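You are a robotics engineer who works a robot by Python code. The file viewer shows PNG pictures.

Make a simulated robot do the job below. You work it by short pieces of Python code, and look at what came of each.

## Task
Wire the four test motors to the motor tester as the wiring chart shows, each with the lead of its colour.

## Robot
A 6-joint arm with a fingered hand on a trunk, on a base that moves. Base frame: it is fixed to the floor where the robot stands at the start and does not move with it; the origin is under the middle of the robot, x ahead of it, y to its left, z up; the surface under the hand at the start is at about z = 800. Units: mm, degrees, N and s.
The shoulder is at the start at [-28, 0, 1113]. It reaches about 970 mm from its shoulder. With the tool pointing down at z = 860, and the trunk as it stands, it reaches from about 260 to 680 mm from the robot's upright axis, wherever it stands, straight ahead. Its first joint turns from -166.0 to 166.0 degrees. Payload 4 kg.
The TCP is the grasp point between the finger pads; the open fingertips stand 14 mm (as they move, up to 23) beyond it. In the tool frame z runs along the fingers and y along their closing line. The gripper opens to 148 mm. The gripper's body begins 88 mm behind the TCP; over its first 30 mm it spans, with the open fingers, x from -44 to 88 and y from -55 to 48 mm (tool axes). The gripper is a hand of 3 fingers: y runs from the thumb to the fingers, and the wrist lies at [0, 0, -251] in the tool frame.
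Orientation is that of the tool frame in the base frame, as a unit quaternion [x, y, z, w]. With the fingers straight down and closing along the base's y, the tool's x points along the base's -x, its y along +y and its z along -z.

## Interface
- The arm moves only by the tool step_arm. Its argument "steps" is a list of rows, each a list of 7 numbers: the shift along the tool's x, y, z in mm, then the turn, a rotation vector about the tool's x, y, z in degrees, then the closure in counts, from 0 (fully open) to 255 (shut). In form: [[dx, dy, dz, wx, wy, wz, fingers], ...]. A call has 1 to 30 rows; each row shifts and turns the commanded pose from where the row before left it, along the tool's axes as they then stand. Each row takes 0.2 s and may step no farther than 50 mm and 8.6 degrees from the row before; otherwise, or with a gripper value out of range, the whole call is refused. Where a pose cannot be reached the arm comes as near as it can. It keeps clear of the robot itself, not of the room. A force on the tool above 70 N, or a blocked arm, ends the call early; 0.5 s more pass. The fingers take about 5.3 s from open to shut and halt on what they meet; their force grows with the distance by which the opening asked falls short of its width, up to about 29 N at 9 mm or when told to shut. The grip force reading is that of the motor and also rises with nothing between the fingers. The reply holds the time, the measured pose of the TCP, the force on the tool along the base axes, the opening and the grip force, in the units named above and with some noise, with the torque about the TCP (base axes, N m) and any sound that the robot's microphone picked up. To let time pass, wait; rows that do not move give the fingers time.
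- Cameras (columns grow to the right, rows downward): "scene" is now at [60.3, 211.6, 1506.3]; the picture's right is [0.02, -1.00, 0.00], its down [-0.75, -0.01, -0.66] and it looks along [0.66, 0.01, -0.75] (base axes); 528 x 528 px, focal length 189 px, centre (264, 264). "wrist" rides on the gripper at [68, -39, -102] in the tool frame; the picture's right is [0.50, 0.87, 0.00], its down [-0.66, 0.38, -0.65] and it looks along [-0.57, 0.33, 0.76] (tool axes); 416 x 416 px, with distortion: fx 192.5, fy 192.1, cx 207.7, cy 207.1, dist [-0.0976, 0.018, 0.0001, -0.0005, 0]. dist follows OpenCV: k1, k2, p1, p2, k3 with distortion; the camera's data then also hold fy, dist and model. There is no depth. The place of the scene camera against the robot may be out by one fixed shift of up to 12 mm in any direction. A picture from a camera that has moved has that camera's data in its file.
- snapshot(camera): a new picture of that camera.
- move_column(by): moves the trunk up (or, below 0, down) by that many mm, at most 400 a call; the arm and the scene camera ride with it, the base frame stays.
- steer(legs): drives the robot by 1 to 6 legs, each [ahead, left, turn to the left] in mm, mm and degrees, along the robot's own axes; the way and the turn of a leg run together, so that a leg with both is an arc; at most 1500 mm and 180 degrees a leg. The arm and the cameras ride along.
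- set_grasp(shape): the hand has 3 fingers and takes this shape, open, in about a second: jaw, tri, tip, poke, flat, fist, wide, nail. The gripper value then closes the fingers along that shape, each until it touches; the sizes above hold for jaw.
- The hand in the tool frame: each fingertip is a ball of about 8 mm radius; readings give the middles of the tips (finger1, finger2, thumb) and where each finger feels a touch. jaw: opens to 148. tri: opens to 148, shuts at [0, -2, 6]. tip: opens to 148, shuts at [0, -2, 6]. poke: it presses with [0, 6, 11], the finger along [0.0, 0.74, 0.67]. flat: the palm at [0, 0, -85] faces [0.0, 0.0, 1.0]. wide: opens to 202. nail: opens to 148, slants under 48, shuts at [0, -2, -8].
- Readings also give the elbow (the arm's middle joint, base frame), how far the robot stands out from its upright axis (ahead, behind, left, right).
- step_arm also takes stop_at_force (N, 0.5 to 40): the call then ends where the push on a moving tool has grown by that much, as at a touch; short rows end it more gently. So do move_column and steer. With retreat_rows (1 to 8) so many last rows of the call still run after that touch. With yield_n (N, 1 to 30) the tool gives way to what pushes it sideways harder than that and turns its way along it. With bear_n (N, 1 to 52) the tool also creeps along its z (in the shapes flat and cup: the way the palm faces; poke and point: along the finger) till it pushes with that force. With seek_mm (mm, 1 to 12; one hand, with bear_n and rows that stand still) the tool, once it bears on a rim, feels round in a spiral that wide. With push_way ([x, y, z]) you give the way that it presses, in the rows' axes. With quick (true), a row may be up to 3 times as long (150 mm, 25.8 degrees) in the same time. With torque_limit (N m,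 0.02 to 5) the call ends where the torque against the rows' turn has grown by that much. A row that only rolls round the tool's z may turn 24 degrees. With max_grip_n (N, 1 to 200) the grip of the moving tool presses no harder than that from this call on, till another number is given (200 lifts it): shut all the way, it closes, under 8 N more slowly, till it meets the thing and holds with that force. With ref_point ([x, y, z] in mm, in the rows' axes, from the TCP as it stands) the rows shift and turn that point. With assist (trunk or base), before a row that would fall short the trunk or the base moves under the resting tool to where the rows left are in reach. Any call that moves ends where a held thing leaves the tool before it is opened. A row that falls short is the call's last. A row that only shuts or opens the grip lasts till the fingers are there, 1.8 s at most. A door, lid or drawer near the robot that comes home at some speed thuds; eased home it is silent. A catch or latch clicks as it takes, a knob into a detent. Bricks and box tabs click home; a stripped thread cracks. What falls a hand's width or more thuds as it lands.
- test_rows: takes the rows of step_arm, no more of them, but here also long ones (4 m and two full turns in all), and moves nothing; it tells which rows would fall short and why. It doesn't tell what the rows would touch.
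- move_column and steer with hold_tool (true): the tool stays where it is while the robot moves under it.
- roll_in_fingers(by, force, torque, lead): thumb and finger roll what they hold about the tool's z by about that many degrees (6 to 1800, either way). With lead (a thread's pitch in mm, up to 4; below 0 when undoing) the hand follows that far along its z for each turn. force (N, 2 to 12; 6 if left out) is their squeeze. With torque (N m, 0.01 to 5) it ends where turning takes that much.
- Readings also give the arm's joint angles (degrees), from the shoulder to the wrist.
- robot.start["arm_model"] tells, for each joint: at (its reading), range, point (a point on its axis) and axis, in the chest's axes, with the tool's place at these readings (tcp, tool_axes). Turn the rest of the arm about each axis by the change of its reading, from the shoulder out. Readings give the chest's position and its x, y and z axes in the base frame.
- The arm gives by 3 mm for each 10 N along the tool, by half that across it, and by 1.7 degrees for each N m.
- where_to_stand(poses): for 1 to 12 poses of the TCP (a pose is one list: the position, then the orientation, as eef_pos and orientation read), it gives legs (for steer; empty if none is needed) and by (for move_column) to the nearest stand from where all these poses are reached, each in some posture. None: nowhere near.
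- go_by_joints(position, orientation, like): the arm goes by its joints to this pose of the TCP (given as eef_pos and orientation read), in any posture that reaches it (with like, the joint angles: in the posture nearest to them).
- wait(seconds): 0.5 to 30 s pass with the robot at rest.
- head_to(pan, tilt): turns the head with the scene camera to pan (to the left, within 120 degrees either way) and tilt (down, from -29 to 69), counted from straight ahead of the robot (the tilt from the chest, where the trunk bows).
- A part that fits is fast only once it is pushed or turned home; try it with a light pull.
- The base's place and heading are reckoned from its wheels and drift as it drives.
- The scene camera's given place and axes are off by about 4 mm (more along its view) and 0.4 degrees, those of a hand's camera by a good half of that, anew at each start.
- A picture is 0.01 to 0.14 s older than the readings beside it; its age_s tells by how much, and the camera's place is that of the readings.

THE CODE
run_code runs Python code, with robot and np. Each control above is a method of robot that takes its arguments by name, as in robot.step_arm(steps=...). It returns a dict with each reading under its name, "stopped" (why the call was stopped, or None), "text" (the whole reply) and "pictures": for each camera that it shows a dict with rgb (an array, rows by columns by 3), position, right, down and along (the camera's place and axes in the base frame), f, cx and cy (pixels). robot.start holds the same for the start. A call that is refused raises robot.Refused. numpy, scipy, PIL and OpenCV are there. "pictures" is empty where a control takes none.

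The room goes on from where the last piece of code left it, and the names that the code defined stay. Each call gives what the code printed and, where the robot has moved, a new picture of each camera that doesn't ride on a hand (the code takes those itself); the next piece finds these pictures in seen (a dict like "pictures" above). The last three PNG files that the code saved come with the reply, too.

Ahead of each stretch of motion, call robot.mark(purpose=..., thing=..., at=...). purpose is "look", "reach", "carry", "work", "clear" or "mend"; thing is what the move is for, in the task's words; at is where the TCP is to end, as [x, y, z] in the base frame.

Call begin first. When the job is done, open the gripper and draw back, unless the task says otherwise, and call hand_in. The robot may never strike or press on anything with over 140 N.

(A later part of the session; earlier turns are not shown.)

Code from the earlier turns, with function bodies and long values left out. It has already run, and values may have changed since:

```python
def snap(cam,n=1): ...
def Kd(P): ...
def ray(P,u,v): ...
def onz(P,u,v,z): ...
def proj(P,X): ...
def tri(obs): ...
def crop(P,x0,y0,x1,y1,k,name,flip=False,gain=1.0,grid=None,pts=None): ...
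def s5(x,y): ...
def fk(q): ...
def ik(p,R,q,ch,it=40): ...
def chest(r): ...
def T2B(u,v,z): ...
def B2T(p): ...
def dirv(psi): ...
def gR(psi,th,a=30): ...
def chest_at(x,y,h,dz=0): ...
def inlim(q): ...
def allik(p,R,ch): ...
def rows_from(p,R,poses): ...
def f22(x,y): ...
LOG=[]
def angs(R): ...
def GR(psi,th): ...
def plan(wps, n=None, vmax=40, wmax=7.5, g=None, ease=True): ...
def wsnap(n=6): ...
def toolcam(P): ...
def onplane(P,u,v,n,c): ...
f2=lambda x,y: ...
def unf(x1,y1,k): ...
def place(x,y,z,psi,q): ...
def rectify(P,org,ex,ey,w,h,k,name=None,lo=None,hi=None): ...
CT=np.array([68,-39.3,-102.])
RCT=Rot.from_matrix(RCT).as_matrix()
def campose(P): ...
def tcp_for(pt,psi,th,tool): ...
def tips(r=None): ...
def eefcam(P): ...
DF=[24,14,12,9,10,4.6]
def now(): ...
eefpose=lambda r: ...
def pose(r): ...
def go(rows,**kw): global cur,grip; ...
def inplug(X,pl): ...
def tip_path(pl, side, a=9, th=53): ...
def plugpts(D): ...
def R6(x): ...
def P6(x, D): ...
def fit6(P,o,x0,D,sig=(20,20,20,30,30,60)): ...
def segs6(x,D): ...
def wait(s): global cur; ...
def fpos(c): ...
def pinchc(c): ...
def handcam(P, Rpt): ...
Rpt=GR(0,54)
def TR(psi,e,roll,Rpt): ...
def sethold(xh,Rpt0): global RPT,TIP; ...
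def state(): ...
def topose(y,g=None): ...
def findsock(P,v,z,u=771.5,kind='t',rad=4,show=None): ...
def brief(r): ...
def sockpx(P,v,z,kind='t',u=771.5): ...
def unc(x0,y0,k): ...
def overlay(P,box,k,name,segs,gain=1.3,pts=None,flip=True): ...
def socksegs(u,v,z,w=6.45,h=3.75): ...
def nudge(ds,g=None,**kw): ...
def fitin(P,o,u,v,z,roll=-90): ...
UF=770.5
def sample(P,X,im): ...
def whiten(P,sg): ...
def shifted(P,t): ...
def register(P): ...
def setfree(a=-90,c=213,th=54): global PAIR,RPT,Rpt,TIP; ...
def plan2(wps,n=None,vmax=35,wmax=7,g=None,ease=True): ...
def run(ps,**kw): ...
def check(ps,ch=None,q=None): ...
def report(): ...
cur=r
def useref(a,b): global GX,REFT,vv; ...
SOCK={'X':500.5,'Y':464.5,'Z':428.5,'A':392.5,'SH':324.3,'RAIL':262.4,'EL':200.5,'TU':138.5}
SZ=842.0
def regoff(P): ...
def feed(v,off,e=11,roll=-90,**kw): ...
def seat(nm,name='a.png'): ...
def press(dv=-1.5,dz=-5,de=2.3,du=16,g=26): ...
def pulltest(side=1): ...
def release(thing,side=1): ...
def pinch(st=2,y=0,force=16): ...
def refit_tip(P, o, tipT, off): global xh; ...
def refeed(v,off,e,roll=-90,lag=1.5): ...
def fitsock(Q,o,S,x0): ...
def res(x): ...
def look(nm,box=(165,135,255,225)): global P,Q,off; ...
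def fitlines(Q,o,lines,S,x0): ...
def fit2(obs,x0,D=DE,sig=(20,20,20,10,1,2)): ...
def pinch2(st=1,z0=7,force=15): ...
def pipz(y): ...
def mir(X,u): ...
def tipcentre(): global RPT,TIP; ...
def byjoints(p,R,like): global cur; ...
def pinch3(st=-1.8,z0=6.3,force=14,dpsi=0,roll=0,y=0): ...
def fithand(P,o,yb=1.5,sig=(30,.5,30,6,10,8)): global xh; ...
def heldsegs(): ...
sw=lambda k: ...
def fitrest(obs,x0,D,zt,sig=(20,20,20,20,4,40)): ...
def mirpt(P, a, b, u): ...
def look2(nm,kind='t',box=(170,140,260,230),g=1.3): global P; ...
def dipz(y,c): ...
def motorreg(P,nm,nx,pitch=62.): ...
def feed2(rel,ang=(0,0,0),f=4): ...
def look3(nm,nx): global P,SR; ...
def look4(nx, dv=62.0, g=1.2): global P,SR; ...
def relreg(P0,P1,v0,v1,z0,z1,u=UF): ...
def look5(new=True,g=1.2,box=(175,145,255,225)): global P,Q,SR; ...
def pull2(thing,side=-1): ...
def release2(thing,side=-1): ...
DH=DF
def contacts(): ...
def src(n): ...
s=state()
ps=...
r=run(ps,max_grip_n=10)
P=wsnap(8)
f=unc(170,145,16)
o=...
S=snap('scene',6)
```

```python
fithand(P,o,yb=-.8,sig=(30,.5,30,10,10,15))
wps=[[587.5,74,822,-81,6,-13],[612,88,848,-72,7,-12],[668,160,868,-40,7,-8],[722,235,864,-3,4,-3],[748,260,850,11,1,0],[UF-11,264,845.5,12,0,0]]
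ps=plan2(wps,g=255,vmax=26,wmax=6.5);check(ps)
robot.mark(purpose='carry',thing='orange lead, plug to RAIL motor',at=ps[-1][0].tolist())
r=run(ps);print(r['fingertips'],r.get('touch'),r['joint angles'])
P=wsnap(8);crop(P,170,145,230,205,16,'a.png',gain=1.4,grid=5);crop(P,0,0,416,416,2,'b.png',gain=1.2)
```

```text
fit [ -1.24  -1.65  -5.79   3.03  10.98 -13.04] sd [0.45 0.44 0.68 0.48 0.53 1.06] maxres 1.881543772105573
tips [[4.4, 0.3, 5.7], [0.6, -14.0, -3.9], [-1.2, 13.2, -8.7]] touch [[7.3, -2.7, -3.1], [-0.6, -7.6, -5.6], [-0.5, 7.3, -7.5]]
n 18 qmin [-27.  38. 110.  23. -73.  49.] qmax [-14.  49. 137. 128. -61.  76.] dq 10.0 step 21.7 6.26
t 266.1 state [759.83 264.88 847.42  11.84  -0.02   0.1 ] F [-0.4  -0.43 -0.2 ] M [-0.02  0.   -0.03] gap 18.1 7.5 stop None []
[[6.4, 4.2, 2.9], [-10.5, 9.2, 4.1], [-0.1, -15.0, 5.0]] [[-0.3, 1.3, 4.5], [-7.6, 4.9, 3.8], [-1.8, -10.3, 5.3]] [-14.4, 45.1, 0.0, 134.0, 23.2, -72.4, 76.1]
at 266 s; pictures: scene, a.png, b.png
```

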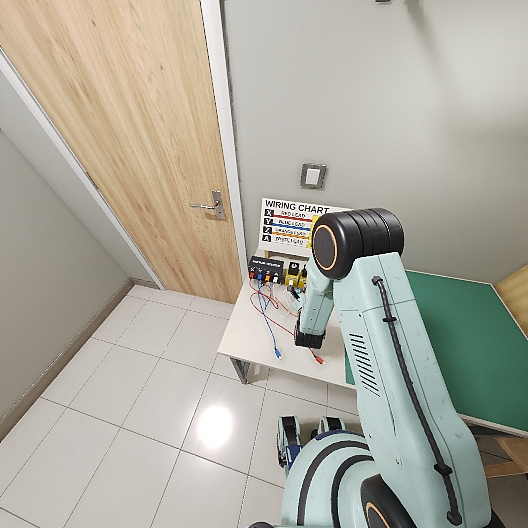

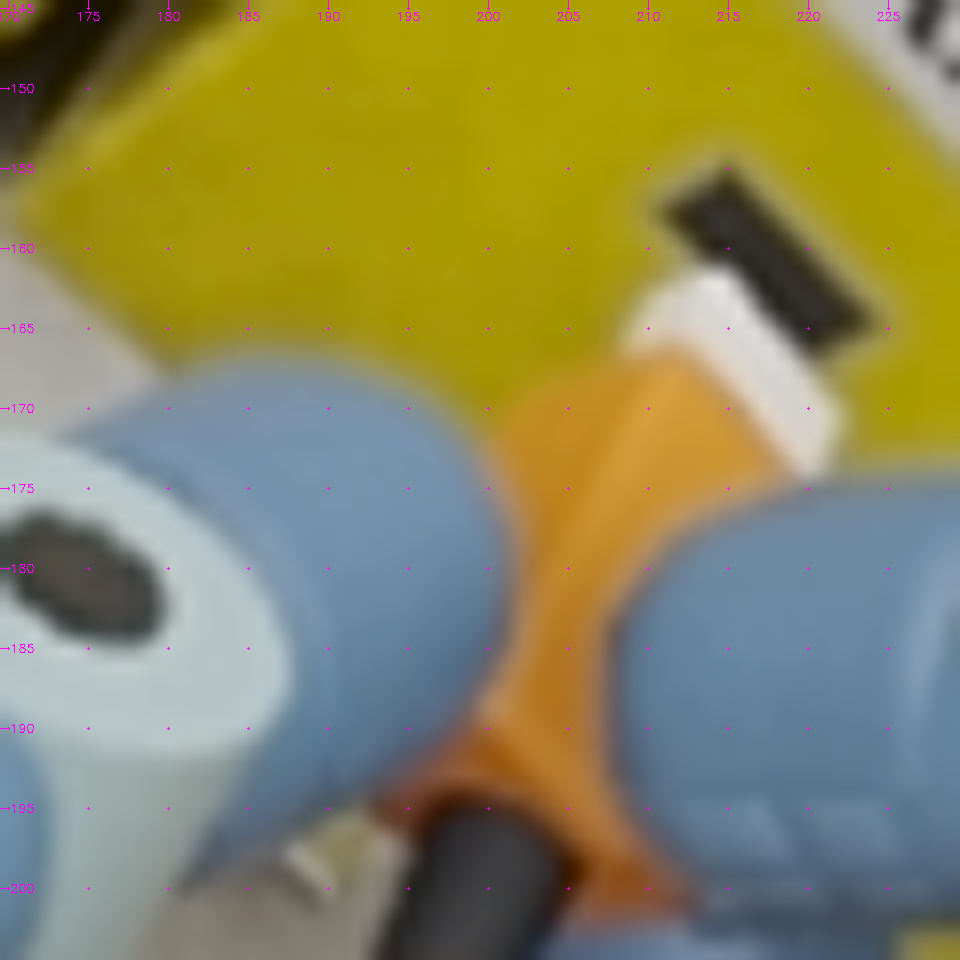

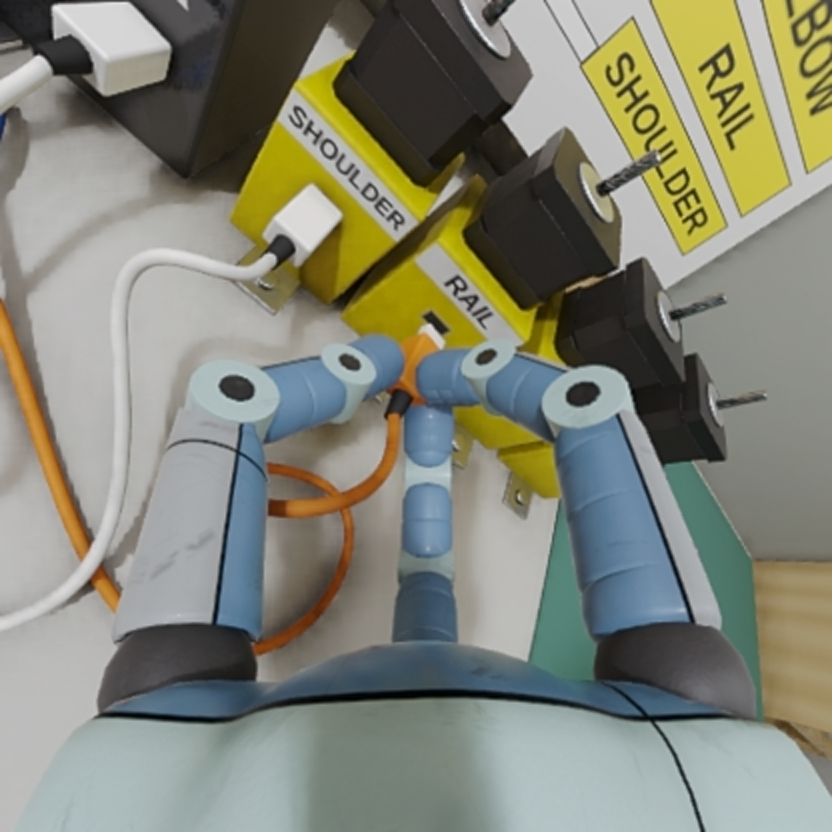

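```python
o={'tFL':f(672,338),'tRL':f(490,708),'bRL':f(355,815),'mL':f(722,258),'mR':f(852,412),'nL':f(655,290),'tRR':f(710,920),'bFL':f(510,398)}
fithand(P,o,yb=-.8,sig=(30,.5,30,10,10,15));contacts();print(state())
def onu(P,px,u):
    d=ray(P,*px);d=d[1] if isinstance(d,tuple) else d
    c=B2T(P['position']);d=B2T(d);return c+d*(u-c[0])/d[0]
for u in (769,771,773):
    print(u,[onu(P,f(*q),u) for q in[(730,162),(880,325),(652,212)]],findsock(P,264,844,u,'m',rad=5))
crop(P,110,70,200,160,10,'b.png',gain=1.,grid=10)
overlay(P,(175,145,235,205),16,'a.png',heldsegs()+socksegs(771,264,843.5),flip=False)
```

```text
fit [ -0.75  -1.63  -6.15   3.25  11.47 -12.77] sd [0.45 0.44 0.68 0.48 0.53 1.07] maxres 1.8987466957322283
tips [[6.8, -0.4, 4.5], [0.7, -13.2, -6.0], [-0.4, 12.9, -9.1]] touch [[3.9, -1.3, -2.3], [0.6, -8.0, -5.6], [0.3, 8.0, -8.5]]
in plug: tips [[6.3, -2.6, 12.9], [1.6, -12.2, -1.3], [2.6, 14.0, 1.7]] touch [[4.7, -1.7, 5.6], [1.8, -7.2, 0.4], [3.0, 9.0, 1.2]]
[760.37 265.12 846.91  12.17   0.42   0.32]
769 [array([769.  , 270.56, 846.5 ]), array([769.  , 258.6 , 846.05]), array([769.  , 270.43, 840.36])] (np.float64(264.375), np.float64(842.875), np.float32(0.68941104))
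771 [array([771.  , 269.75, 844.74]), array([771.  , 257.58, 844.28]), array([771.  , 269.62, 838.49])] (np.float64(263.5), np.float64(841.125), np.float32(0.6955868))
773 [array([773.  , 268.94, 842.98]), array([773.  , 256.57, 842.51]), array([773.  , 268.82, 836.62])] (np.float64(262.625), np.float64(839.375), np.float32(0.70084196))
at 266 s; pictures: b.png, a.png
```

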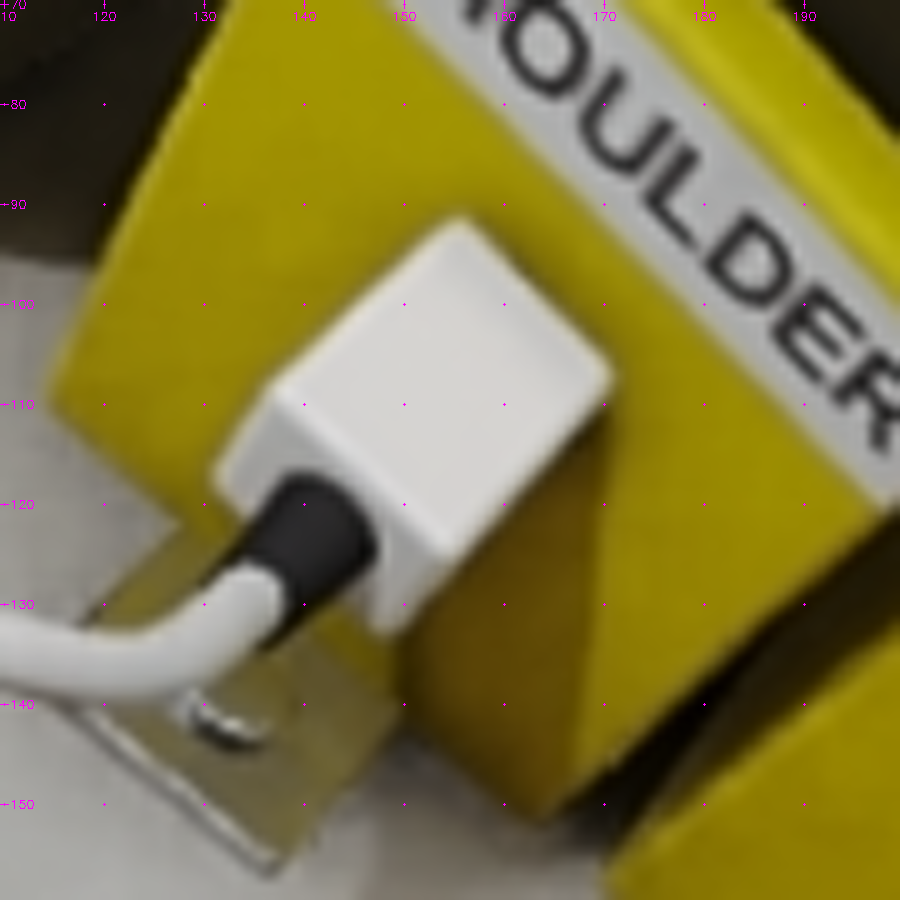

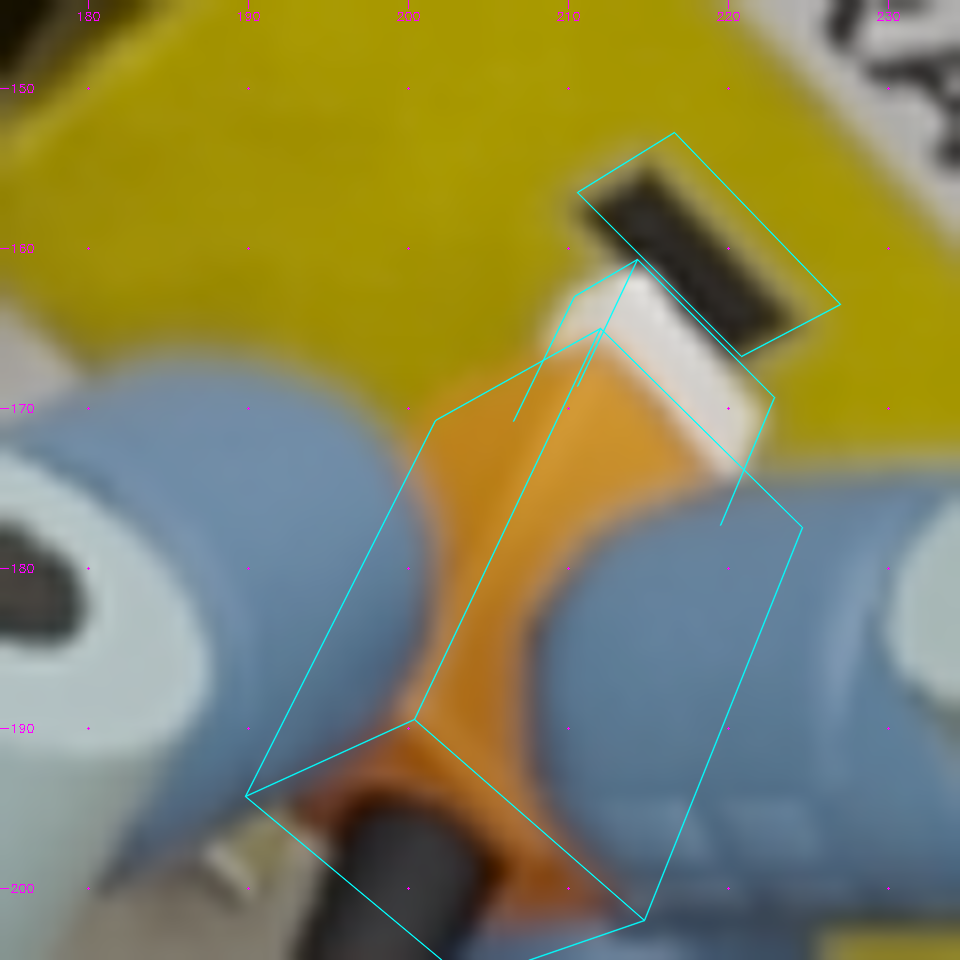

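```python
g=unc(110,70,10)
for u in (769,770,771,772,773):
    a=onu(P,g(457,208),u);b=onu(P,g(620,375),u);s_=findsock(P,264,842,u,'m',rad=5)
    print(u,a,b,'mid',(a+b)/2,'rail',s_[:2],'pitch',(a+b)[1]/2-s_[0])
ow={'tFL':g(457,208),'tFR':g(620,375),'tRL':g(273,392),'tRR':g(450,562),'bRL':g(208,480),'bRR':g(385,640)}
xw=fit2([(P,ow)],np.r_[T2B(747,325,842),12,0,0],DF,sig=(20,20,20,5,5,5))
print(B2T(P['position']))
```

```text
769 [769.   332.85 849.25] [769.   318.07 848.95] mid [769.   325.46 849.1 ] rail (np.float64(264.375), np.float64(842.875)) pitch 61.08341943654705
770 [770.   332.99 848.4 ] [770.   318.08 848.09] mid [770.   325.54 848.25] rail (np.float64(263.875), np.float64(842.0)) pitch 61.66150804748173
771 [771.   333.13 847.54] [771.   318.1  847.23] mid [771.   325.61 847.39] rail (np.float64(263.5), np.float64(841.125)) pitch 62.11459665841636
772 [772.   333.27 846.68] [772.   318.11 846.37] mid [772.   325.69 846.53] rail (np.float64(263.0), np.float64(840.25)) pitch 62.69268526935099
773 [773.   333.42 845.83] [773.   318.12 845.51] mid [773.   325.77 845.67] rail (np.float64(262.625), np.float64(839.375)) pitch 63.14577388028562
fit [747.85 325.63 840.64] [12.56 -1.37  2.02] sd [0.96 0.33 1.1  0.58 0.96 0.96] maxres 1.2147878067077045
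[654.93 316.55 947.  ]
at 266 s; pictures: none, as the robot has not moved
```

```python
SR=np.array([770.8,263.6,841.4]);SR0=SR.copy();Pref=P;VR=(-24,86);RL=0
rel=state()[:3]-SR;print(rel)
robot.mark(purpose='work',thing='orange lead, plug into RAIL motor',at=topose([*(SR+[9,0,0]),12,0,0])[0].tolist())
r=feed2(rel+[0,0,-.3],(0,-.4,0))
look5(box=(175,140,245,210));print(state())
```

```text
[-10.43   1.52   5.51]
t 268.2 state [772.84 262.89 840.88  12.13  -0.14   0.48] F [-0.47 -0.31  0.  ] M [-0.01 -0.01  0.02] gap 18.5 9.8 stop stopped in row 7: the force on the tool changed by as much as was asked; the commanded pose now lies on the row's line, as far along as the tool got []
relreg [0.12 0.95 0.12] rms 0.36
state [ 2.16  0.25 -0.4 ] tips [[-28.5, -1.2, 11.5], [-29.7, -11.5, -2.5], [-29.2, 14.9, 0.3]] [[5.6, 3.2, 0.1], [-10.1, 9.6, 4.3], [-0.1, -15.0, 5.0]] [[0.9, 5.3, 9.1], [-7.9, 4.1, 3.9], [-1.8, -9.7, 5.3]] pip [-80.83 -33.61  -9.51]
[772.84 262.89 840.88  12.13  -0.14   0.48]
at 268 s; pictures: scene, a.png
```

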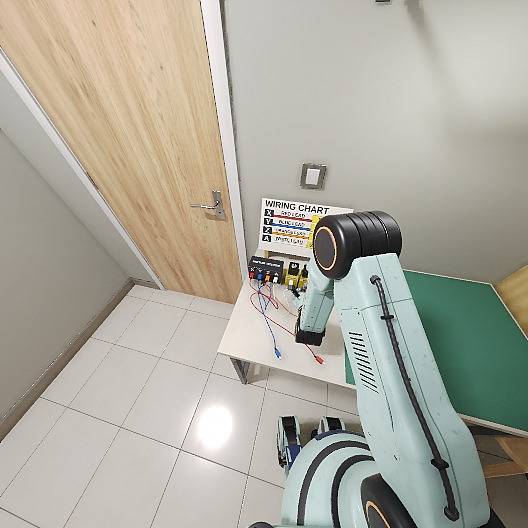

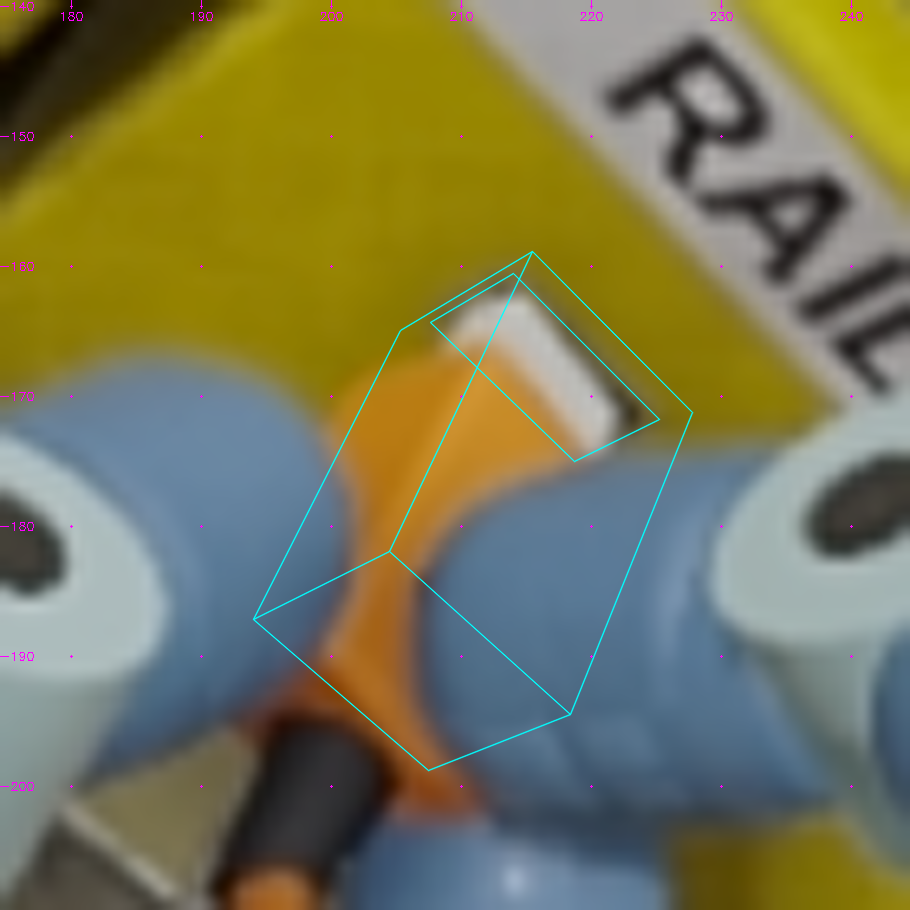

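```python
r=nudge([(2,-.3,0),(3.5,-.5,0)])
r=nudge([(1.5,0,0),(3,-.2,0),(4.5,-.3,0),(4.5,-.3,0)],max_grip_n=26)
look5(box=(175,140,245,210));print(state())
```

```text
t 268.9 state [773.94 262.63 839.98  12.17   0.04   0.46] F [-6.1   0.17  1.8 ] M [0.02 0.04 0.02] gap 18.9 10.0 stop None []
t 269.9 state [775.74 262.85 841.71  12.29  -0.1    0.16] F [-12.23  -0.77   5.7 ] M [-0.07 -0.05 -0.01] gap 19.6 25.7 stop None []
relreg [0.43 0.5  1.15] rms 0.48
state [ 5.36 -0.24  1.46] tips [[-25.2, -2.3, 12.7], [-25.8, -12.6, 1.7], [-27.7, 12.9, 2.8]] [[4.8, 3.6, 0.5], [-8.0, 10.7, 3.9], [-0.5, -13.7, 3.1]] [[0.0, 4.6, 8.3], [-6.5, 4.8, 4.2], [-2.2, -8.9, 4.0]] pip [-77.53 -34.39  -7.41]
[775.74 262.85 841.71  12.29  -0.1    0.16]
at 270 s; pictures: scene, a.png
```

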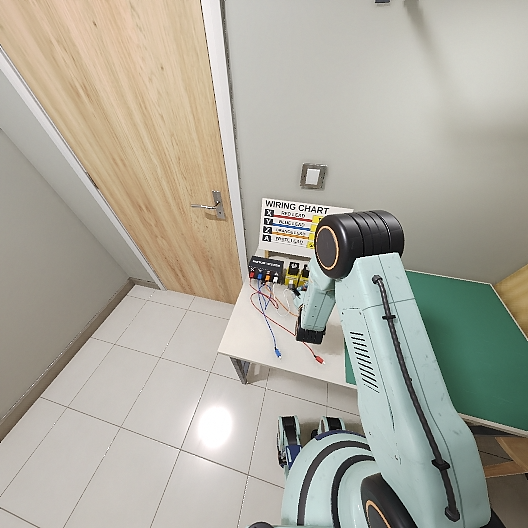

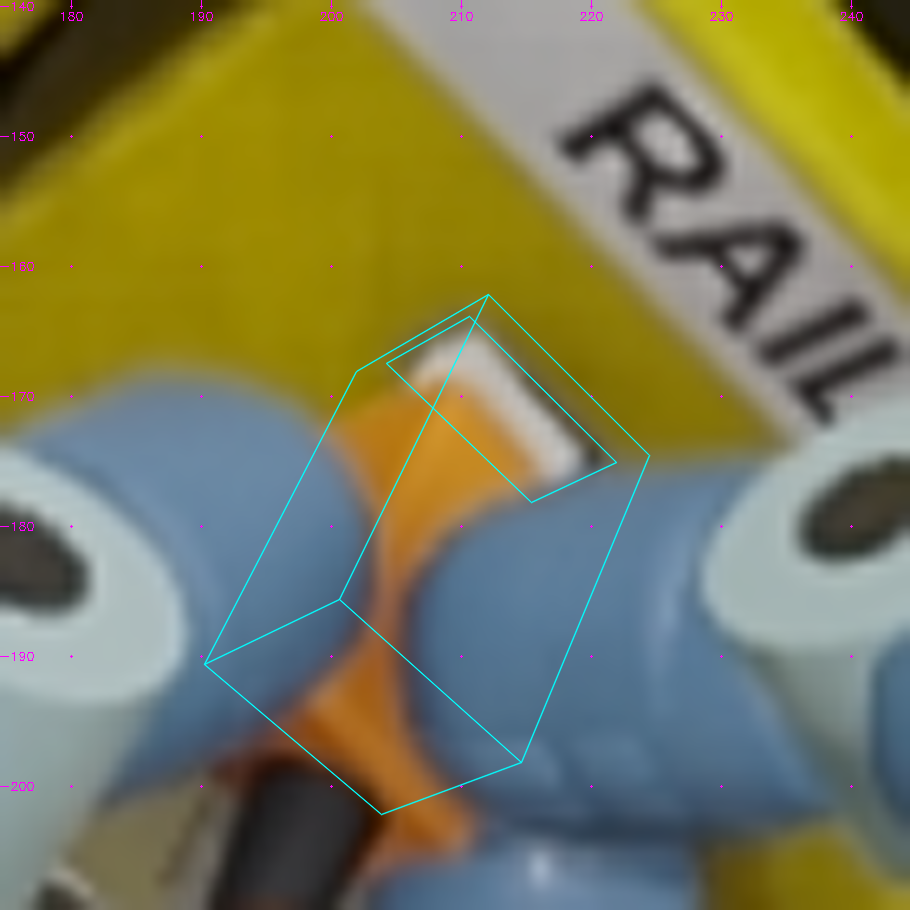

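```python
overlay(P,(175,150,235,210),16,'a.png',segs6([*T2B(*(SR-[31,0,0])),12,0,0],DH),flip=False,gain=1.2)
```

```text
at 270 s; pictures: a.png
```

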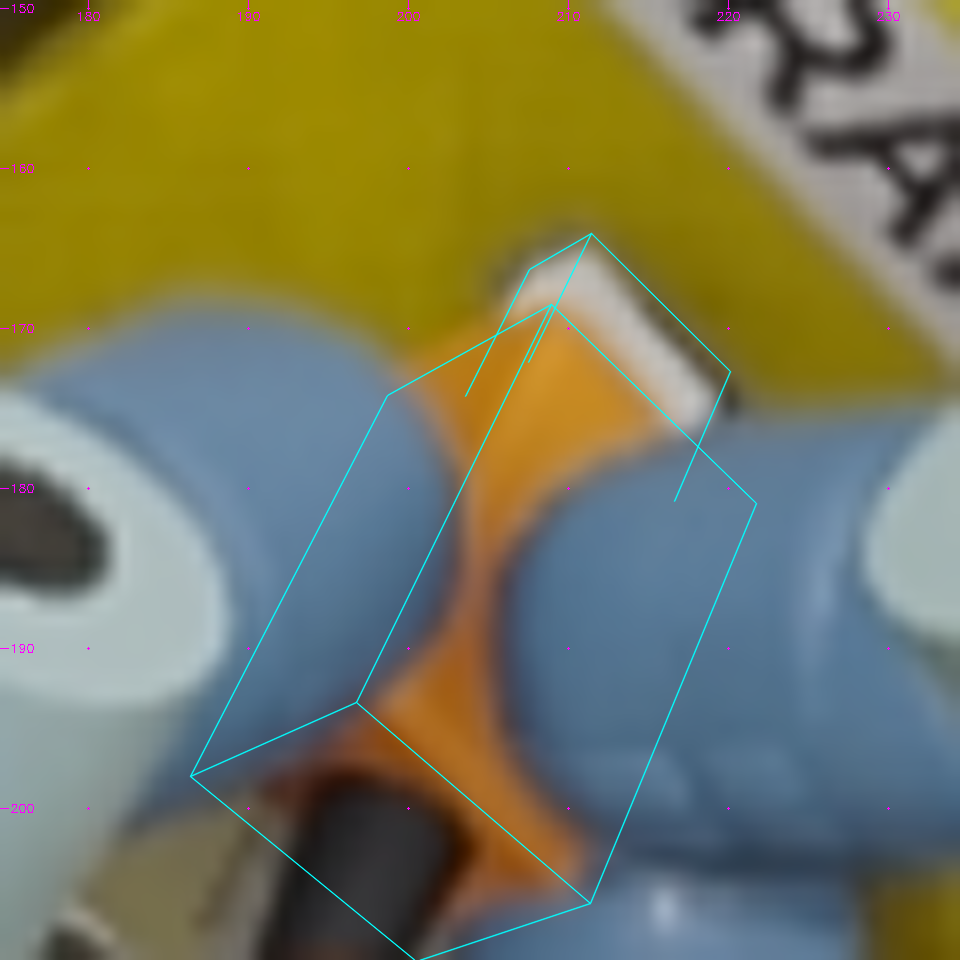

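```python
r=nudge([(2.5,0,0),(5.5,0,-.1),(9,0,-.2),(12,0,-.3),(12,0,-.3),(12,0,-.3)],max_grip_n=27)
look5(box=(175,140,245,210));print(state())
```

```text
t 271.6 state [787.25 261.53 841.11  12.09  -0.08   0.23] F [-2.95  0.75 -0.08] M [-0.   -0.02 -0.12] gap 0.1 0.1 stop stopped in row 6: the held thing left the tool; the commanded pose is now the measured one []
relreg [ 0.78 -0.35  0.76] rms 0.61
state [17.23 -2.42  0.47] tips [[-24.1, -2.9, -3.1], [-10.9, -9.9, 4.0], [-9.8, 2.6, 2.9]] [[-11.9, -3.0, -3.1], [-2.6, 7.4, 5.6], [0.4, -4.6, 7.6]] [None, [-1.0, 10.3, 9.8], None] pip [-65.79 -36.26  -8.41]
[787.25 261.53 841.11  12.09  -0.08   0.23]
at 274 s; pictures: scene, a.png
```

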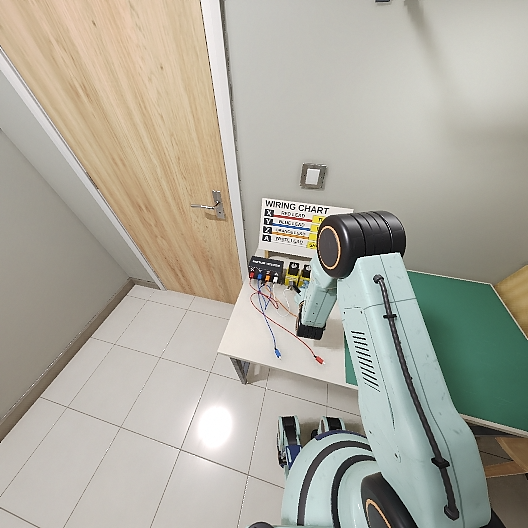

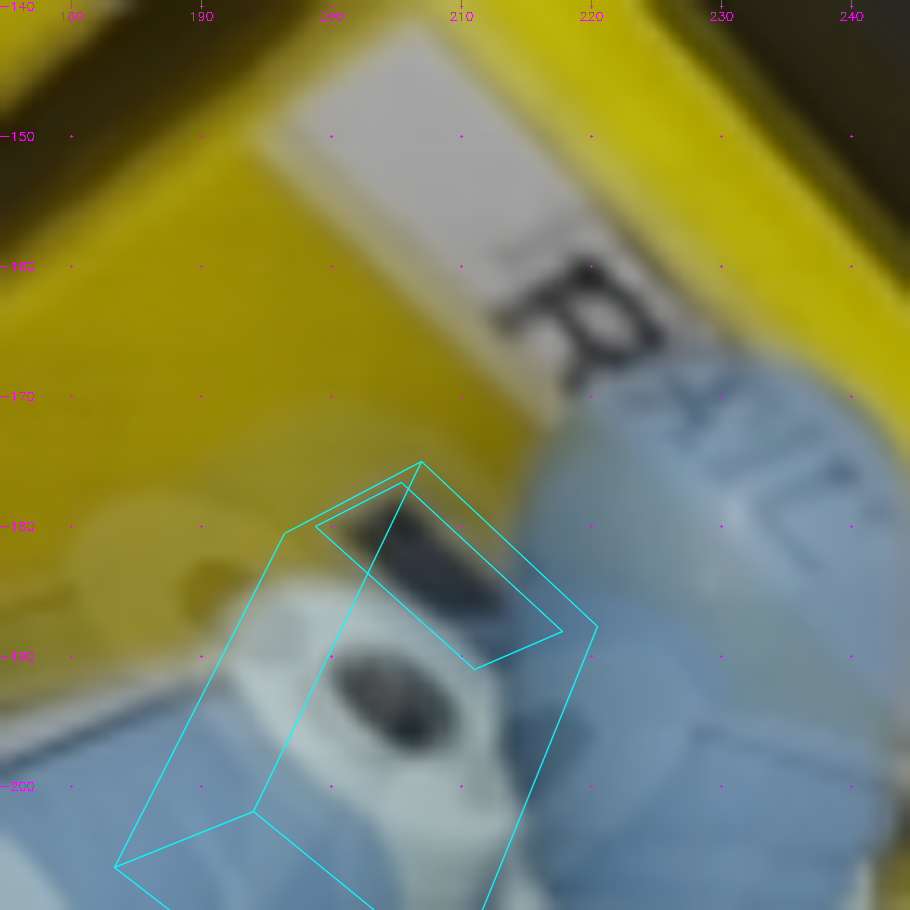

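```python
print(cur['text'])
r=robot.wait(seconds=0.5);r['cp']=now();cur=r;brief(r);print(r['fingertips'],r.get('touch'))
P=wsnap(6);crop(P,0,0,416,416,2,'b.png',gain=1.2)
S=snap('scene',6);crop(S,235,245,355,365,8,'a.png',gain=1.2)
```

```text
time_s: 271.6
eef_pos: [682.6, 412.5, 849.1]
orientation: [0.812, 0.22, 0.541, -0.002]
force: [-11.1, -2.8, 1.6]
mean force: [-3.04, 0.12, -0.08]
moment: [0.0, -0.02, -0.12]
finger_gap: 0.1
finger_force: 0.1
shape: jaw
fingertips: [[-11.9, -3.0, -3.1], [-2.6, 7.4, 5.6], [0.4, -4.6, 7.6]]
touch: [-, [-1.0, 10.3, 9.8], -]
joint angles: [-12.0, 46.3, 0.0, 129.6, 21.0, -69.8, 74.9]
elbow: [456.8, 334.3, 1298.8]
joints allow a turn about the tool's z of: [90.0, -240.0]
trunk travel left (down, up): [-264.0, 53.0]
robot x, y, heading: [218.0, 156.2, 24.7]
stands out: [549.0, 286.0, 333.0, 260.0]
chest position: [164.5, 136.3, 1117.7]
chest axes: [[0.9017, 0.4084, -0.142], [-0.4125, 0.9109, -0.0001], [0.1293, 0.0586, 0.9899]]
head pan, tilt: [1.1, 48.3]
stopped in row 6: the held thing left the tool; the commanded pose is now the measured one
t 276.4 state [791.51 263.54 840.65  12.23  -0.14   0.31] F [-3.74 -1.35  0.78] M [-0.03 -0.01 -0.07] gap 0.1 27.4 stop None []
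[[-29.2, -15.1, -19.8], [20.8, 0.6, -10.1], [-0.1, 10.1, -0.1]] None
at 281 s; pictures: scene, b.png, a.png
```

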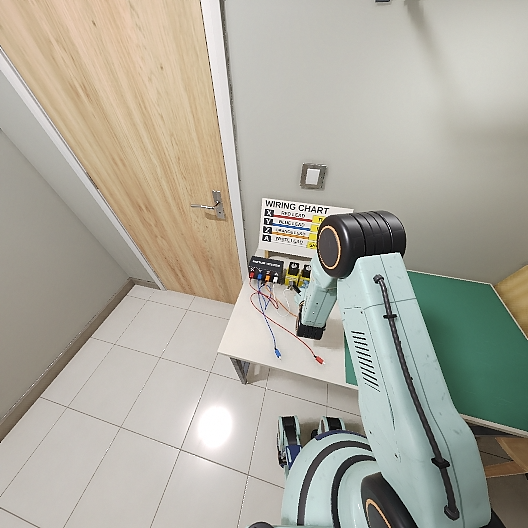

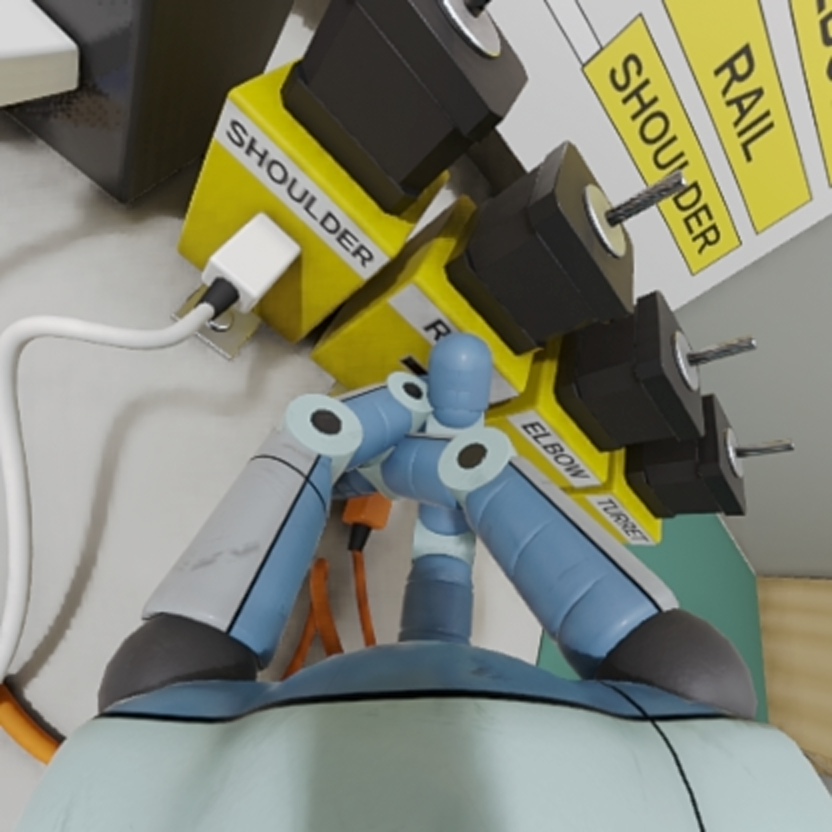

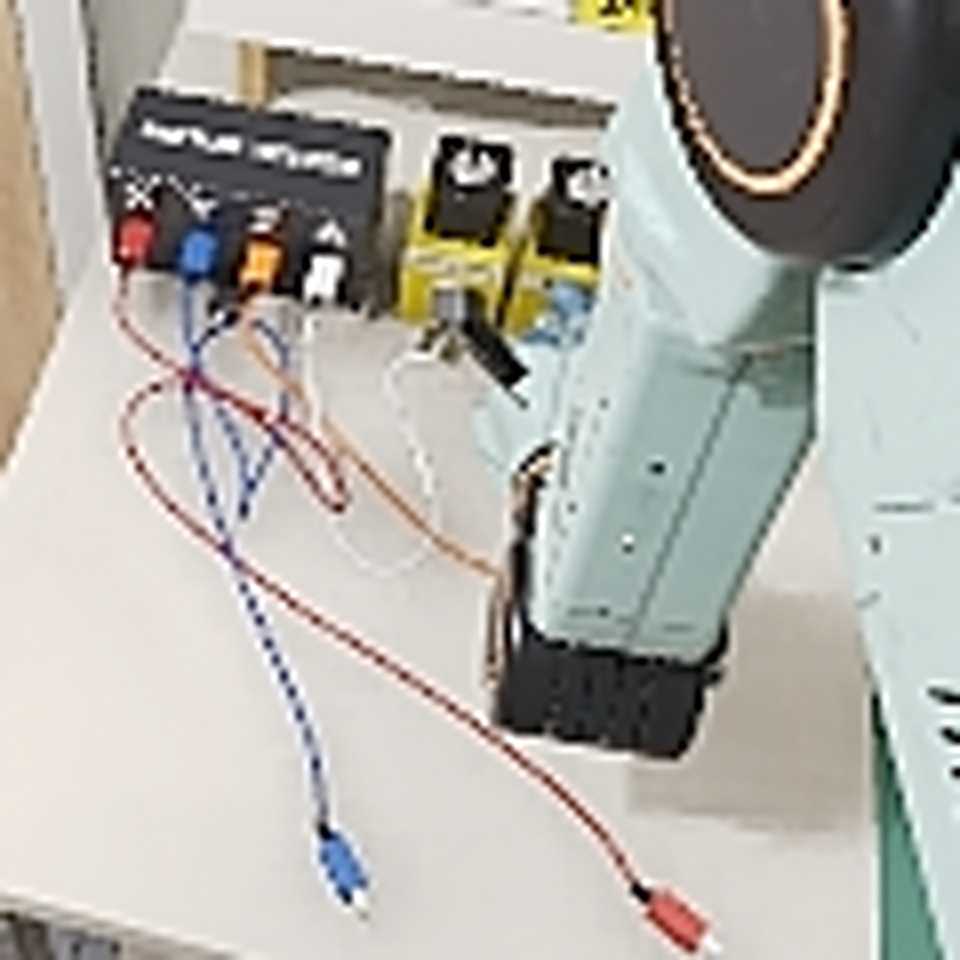

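```python
crop(P,150,225,220,295,13,'a.png',gain=1.5,grid=10)
for i,r in enumerate(LOG):
    if r['finger_force']>17 or 'snap' in r['text'] or (r['stopped'] and 'left' in r['stopped']):
        p,R=pose(r);T=[B2T(t) for t in tips(r)]
        print(i,r['time_s'],'g',r['finger_force'],'F',B2T(r.get('mean force') or r['force']).round(1),'tcp',B2T(p).round(1),'z',B2T(R[:,2]).round(2),r['fingertips'],'SNAP' if 'snap' in r['text'] else '','LEFT' if r['stopped'] and 'left' in r['stopped'] else '')
```

```text
25 57.6 g 20.2 F [-15.3   4.4   3.8] tcp [753.8 404.  841.8] z [ 0.77 -0.62 -0.14] [[11.7, 3.6, 1.8], [-11.2, 3.5, 2.5], [-0.3, -4.8, -1.1]]  
26 59.1 g 19.7 F [-1.8  1.6  2.4] tcp [752.9 403.4 841.8] z [ 0.77 -0.62 -0.14] [[11.7, 3.6, 1.8], [-11.2, 3.5, 2.5], [0.6, -5.0, 0.4]]  
27 60.2 g 20.2 F [0.8 0.3 1. ] tcp [752.  401.8 842.9] z [ 0.77 -0.62 -0.14] [[10.9, 3.2, 2.0], [-11.2, 3.5, 2.5], [0.6, -5.0, 0.4]]  
28 61.6 g 20.6 F [ 4.7 -0.1  1.1] tcp [751.7 401.8 843.4] z [ 0.77 -0.62 -0.14] [[10.9, 3.2, 2.0], [-10.5, 1.8, 2.2], [-0.7, -7.2, 0.1]]  
29 62.8 g 25.9 F [-17.3   5.    1. ] tcp [758.7 404.  843.3] z [ 0.77 -0.62 -0.14] [[10.2, 4.4, 1.7], [-10.5, 1.8, 2.2], [-0.1, -3.2, -3.0]] SNAP 
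30 63.9 g 25.9 F [3.6 2.4 0.9] tcp [755.7 403.3 844.6] z [ 0.77 -0.62 -0.14] [[11.1, 2.3, 1.7], [-10.6, 1.1, 2.4], [0.4, -5.0, -1.5]]  
41 92.7 g 25.4 F [-18.9   4.1   1.2] tcp [757.6 440.  843.7] z [ 0.81 -0.55 -0.2 ] [[11.5, 0.4, 3.3], [-11.5, 3.5, 2.3], [-0.1, -1.9, -1.6]]  
42 93.8 g 28.7 F [-26.5   0.3   3.4] tcp [758.9 441.6 845.5] z [ 0.81 -0.55 -0.2 ] [[9.3, 2.8, 3.5], [-11.7, 4.2, 3.0], [-0.2, 0.4, -1.5]]  
43 94.7 g 28.8 F [-2.4  2.1  3.2] tcp [756.8 440.3 844.3] z [ 0.81 -0.55 -0.2 ] [[10.7, 1.0, 3.3], [-11.2, 3.1, 2.3], [-0.3, -2.2, -2.2]]  
47 98.9 g 25.9 F [-0.2 -0.2  0.4] tcp [743.3 437.5 843.4] z [ 0.81 -0.55 -0.21] [[11.0, 3.1, 4.5], [-11.0, 2.4, 4.5], [-0.9, -6.6, 1.3]]  
48 100.4 g 25.8 F [-17.3   0.9   1.6] tcp [749.3 439.2 845.3] z [ 0.81 -0.55 -0.2 ] [[10.3, 2.0, 3.9], [-11.0, 2.4, 4.5], [0.5, -2.9, -1.5]]  
49 101.3 g 29.0 F [-18.6   3.2   4.1] tcp [752.7 438.8 845. ] z [ 0.81 -0.55 -0.2 ] [[9.9, 3.1, 3.8], [-10.7, 2.2, 3.4], [-0.3, -1.7, -2.5]] SNAP 
50 102.5 g 29.3 F [3.  0.4 2.4] tcp [749.5 438.4 844.4] z [ 0.81 -0.54 -0.2 ] [[10.7, 0.9, 4.0], [-11.4, 1.3, 3.6], [-0.3, -3.4, -0.8]]  
56 116.2 g 21.0 F [0.6 0.3 0.2] tcp [513.9 306.1 859.3] z [-0.62 -0.52 -0.59] [[11.3, 5.1, 5.9], [-11.2, 4.8, 6.4], [0.0, -4.4, 4.2]]  
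57 122.3 g 18.0 F [0.2 0.4 1.2] tcp [693.8 476.5 880.6] z [ 0.83 -0.54 -0.17] [[11.3, 5.1, 5.9], [-11.2, 4.8, 6.4], [0.0, -4.4, 4.2]]  
58 124.0 g 17.9 F [-0.5  0.2  0.8] tcp [733.1 477.2 849.1] z [ 0.84 -0.52 -0.17] [[11.3, 5.1, 5.9], [-11.2, 4.8, 6.4], [0.0, -4.4, 4.2]]  
59 126.0 g 17.7 F [-2.9 -0.2 -0.7] tcp [742.1 478.4 847.1] z [ 0.84 -0.52 -0.16] [[11.3, 5.1, 5.9], [-11.2, 4.8, 6.4], [-0.5, -3.4, 4.9]]  
60 127.7 g 18.0 F [-5.1  0.5  1.2] tcp [743.4 475.6 846.1] z [ 0.85 -0.5  -0.17] [[11.3, 5.1, 5.9], [-11.2, 4.8, 6.4], [-0.5, -3.4, 4.9]]  
66 137.4 g 23.8 F [-16.1   2.5   0.7] tcp [751.7 475.3 844. ] z [ 0.74 -0.63 -0.25] [[9.1, 9.2, 3.6], [-12.2, 3.5, 2.3], [-0.3, -4.2, -0.8]]  
68 141.9 g 5.0 F [-5.1 -1.1  0.1] tcp [739.4 472.6 839.3] z [ 0.78 -0.59 -0.2 ] [[10.1, 5.6, 4.1], [-9.7, 5.0, 3.6], [0.0, -7.5, 2.8]]  LEFT
72 149.2 g 29.3 F [-16.7   5.    0.9] tcp [753.9 473.7 843.3] z [ 0.77 -0.61 -0.18] [[9.5, 9.7, 3.0], [-12.2, 3.0, 2.8], [0.3, -5.4, -0.1]] SNAP 
73 150.5 g 29.1 F [2.2 3.9 1.8] tcp [751.5 474.  843.6] z [ 0.77 -0.61 -0.18] [[10.1, 5.0, 3.1], [-11.5, 1.4, 2.7], [0.4, -5.5, -0.1]]  
82 173.4 g 29.0 F [-15.1   5.2   5.7] tcp [756.1 509.9 843.5] z [ 0.83 -0.53 -0.2 ] [[10.3, 4.0, 0.9], [-11.2, -4.0, 0.7], [-0.1, -1.0, -3.9]]  
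92 194.7 g 0.1 F [-0.1  0.8  0.5] tcp [611.9 474.1 849.8] z [ 0.51  0.63 -0.59] [[8.9, 4.9, 6.3], [-7.9, 4.9, 6.2], [0.2, -10.1, 6.6]]  LEFT
97 204.9 g 26.3 F [-6.3 -0.8  2.5] tcp [745.8 502.3 853.5] z [ 0.87  0.   -0.49] [[2.2, 0.8, -1.1], [-12.5, 9.1, 5.2], [-1.0, -11.6, 4.2]]  
98 206.7 g 29.0 F [-18.9  -1.2   5.2] tcp [753.7 504.4 852.4] z [ 0.87 -0.   -0.49] [[-0.5, 1.1, -2.3], [-10.2, 9.5, 3.7], [-1.0, -11.6, 4.2]]  
99 208.3 g 29.1 F [-10.7   7.6   4.7] tcp [760.7 510.7 851.4] z [ 0.87 -0.11 -0.48] [[-14.9, -10.2, -15.9], [5.6, 4.5, -4.2], [-0.2, -5.2, 1.2]] SNAP 
113 236.3 g 25.8 F [-9.4 -4.3  3.7] tcp [745.1 315.2 839.7] z [ 0.85  0.5  -0.17] [[3.5, 1.9, -1.2], [-10.3, 6.2, 2.5], [-0.7, -14.0, 3.2]]  
114 237.8 g 26.8 F [-18.2  -4.9   4.7] tcp [751.8 313.  840. ] z [ 0.9   0.41 -0.15] [[1.1, 2.6, -2.6], [-7.8, 7.5, 1.8], [-0.3, -12.6, 3.5]] SNAP 
115 239.1 g 18.3 F [1.9 0.  2.6] tcp [750.8 314.6 839.4] z [ 0.9   0.41 -0.15] [[2.5, 2.4, -1.0], [-7.9, 7.9, 3.3], [0.4, -13.3, 2.8]]  
130 269.9 g 25.7 F [-12.2  -0.8   5.7] tcp [742.3 262.8 848. ] z [ 0.91  0.05 -0.41] [[4.8, 3.6, 0.5], [-8.0, 10.7, 3.9], [-0.5, -13.7, 3.1]]  
131 271.6 g 0.1 F [-2.9  0.7 -0.1] tcp [753.8 261.6 847.5] z [ 0.91  0.05 -0.41] [[-11.9, -3.0, -3.1], [-2.6, 7.4, 5.6], [0.4, -4.6, 7.6]]  LEFT
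at 281 s; pictures: a.png
```

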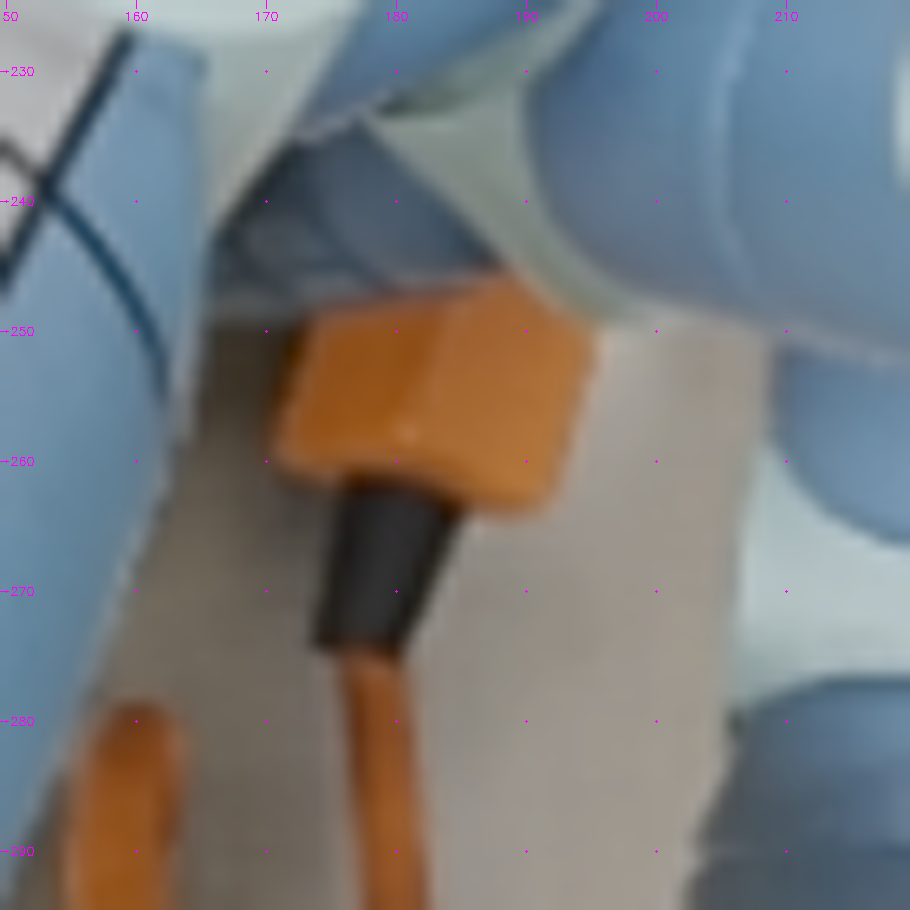

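```python
f=unc(150,225,13)
print([B2T(onz(P,*f(*q),z)) for q,z in [((405,440),811),((548,518),811),((268,465),798),((358,650),804.5),((440,300),811)]])
setfree(30,208);s=state();print(s)
ps=[topose(s+d,g) for d,g in [((-6,0,0,0,0,0),255),((-16,0,2,0,1,-1),240),((-26,0,4,0,3,-4),225),((-31,0,5,0,5,-7),212),((-33,0,5,0,6,-9),206),((-33,0,5,0,6,-9),206),((-33,0,5,0,6,-9),206)]]
check(ps)
robot.mark(purpose='mend',thing='orange lead, dropped plug',at=ps[-1][0].tolist())
r=run(ps,max_grip_n=10);print(r['fingertips'],r.get('touch'))
```

```text
[array([723.6 , 243.34, 811.  ]), array([724.1 , 232.06, 811.  ]), array([721.61, 244.32, 798.  ]), array([713.12, 236.91, 804.5 ]), array([731.99, 245.  , 811.  ])]
[758.9  266.41 835.05   6.38 -10.54  13.96]
n 7 qmin [-17.  41. 130.  21. -70.  64.] qmax [-12.  47. 132.  32. -61.  75.] dq 4.0 step 10.0 3.61
t 282.5 state [726.15 266.91 839.38   6.21  -4.57   4.98] F [0.5  0.25 0.08] M [0.02 0.02 0.02] gap 26.8 0.1 stop None []
[[19.6, 11.5, 6.2], [-18.9, 10.5, 5.2], [-0.2, -21.7, 6.0]] None
at 283 s; pictures: scene
```

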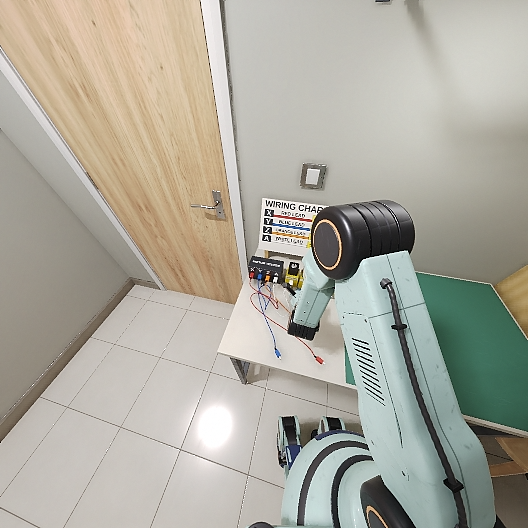

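```python
P=wsnap(8);crop(P,0,0,416,416,2,'b.png',gain=1.2)
```

```text
at 283 s; pictures: b.png
```

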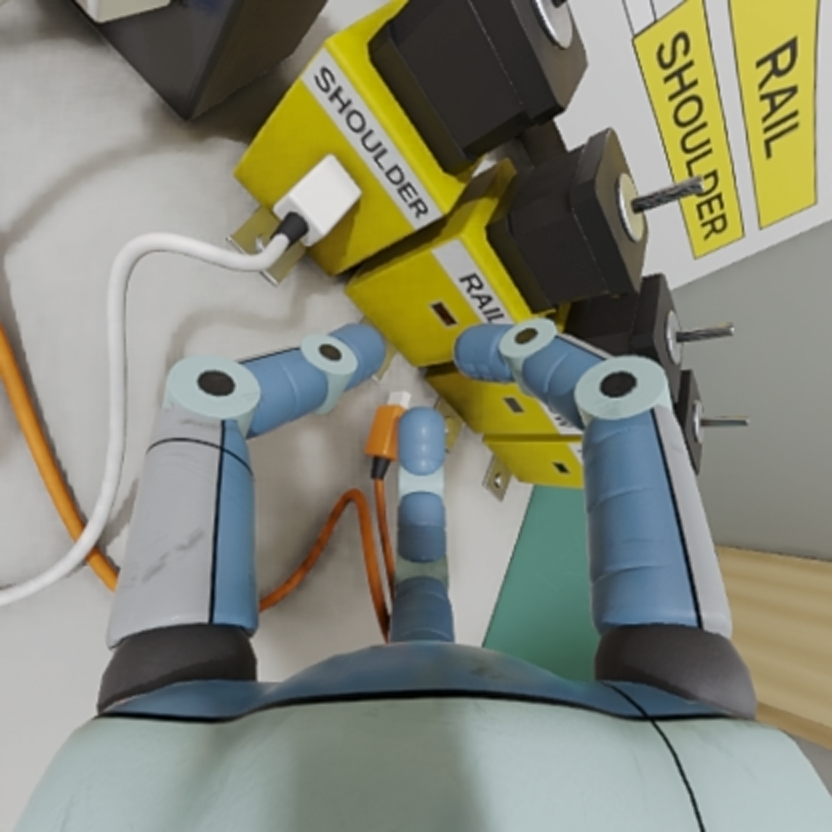

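```python
crop(P,165,185,225,245,16,'a.png',gain=1.4,grid=5)
```

```text
at 283 s; pictures: a.png
```

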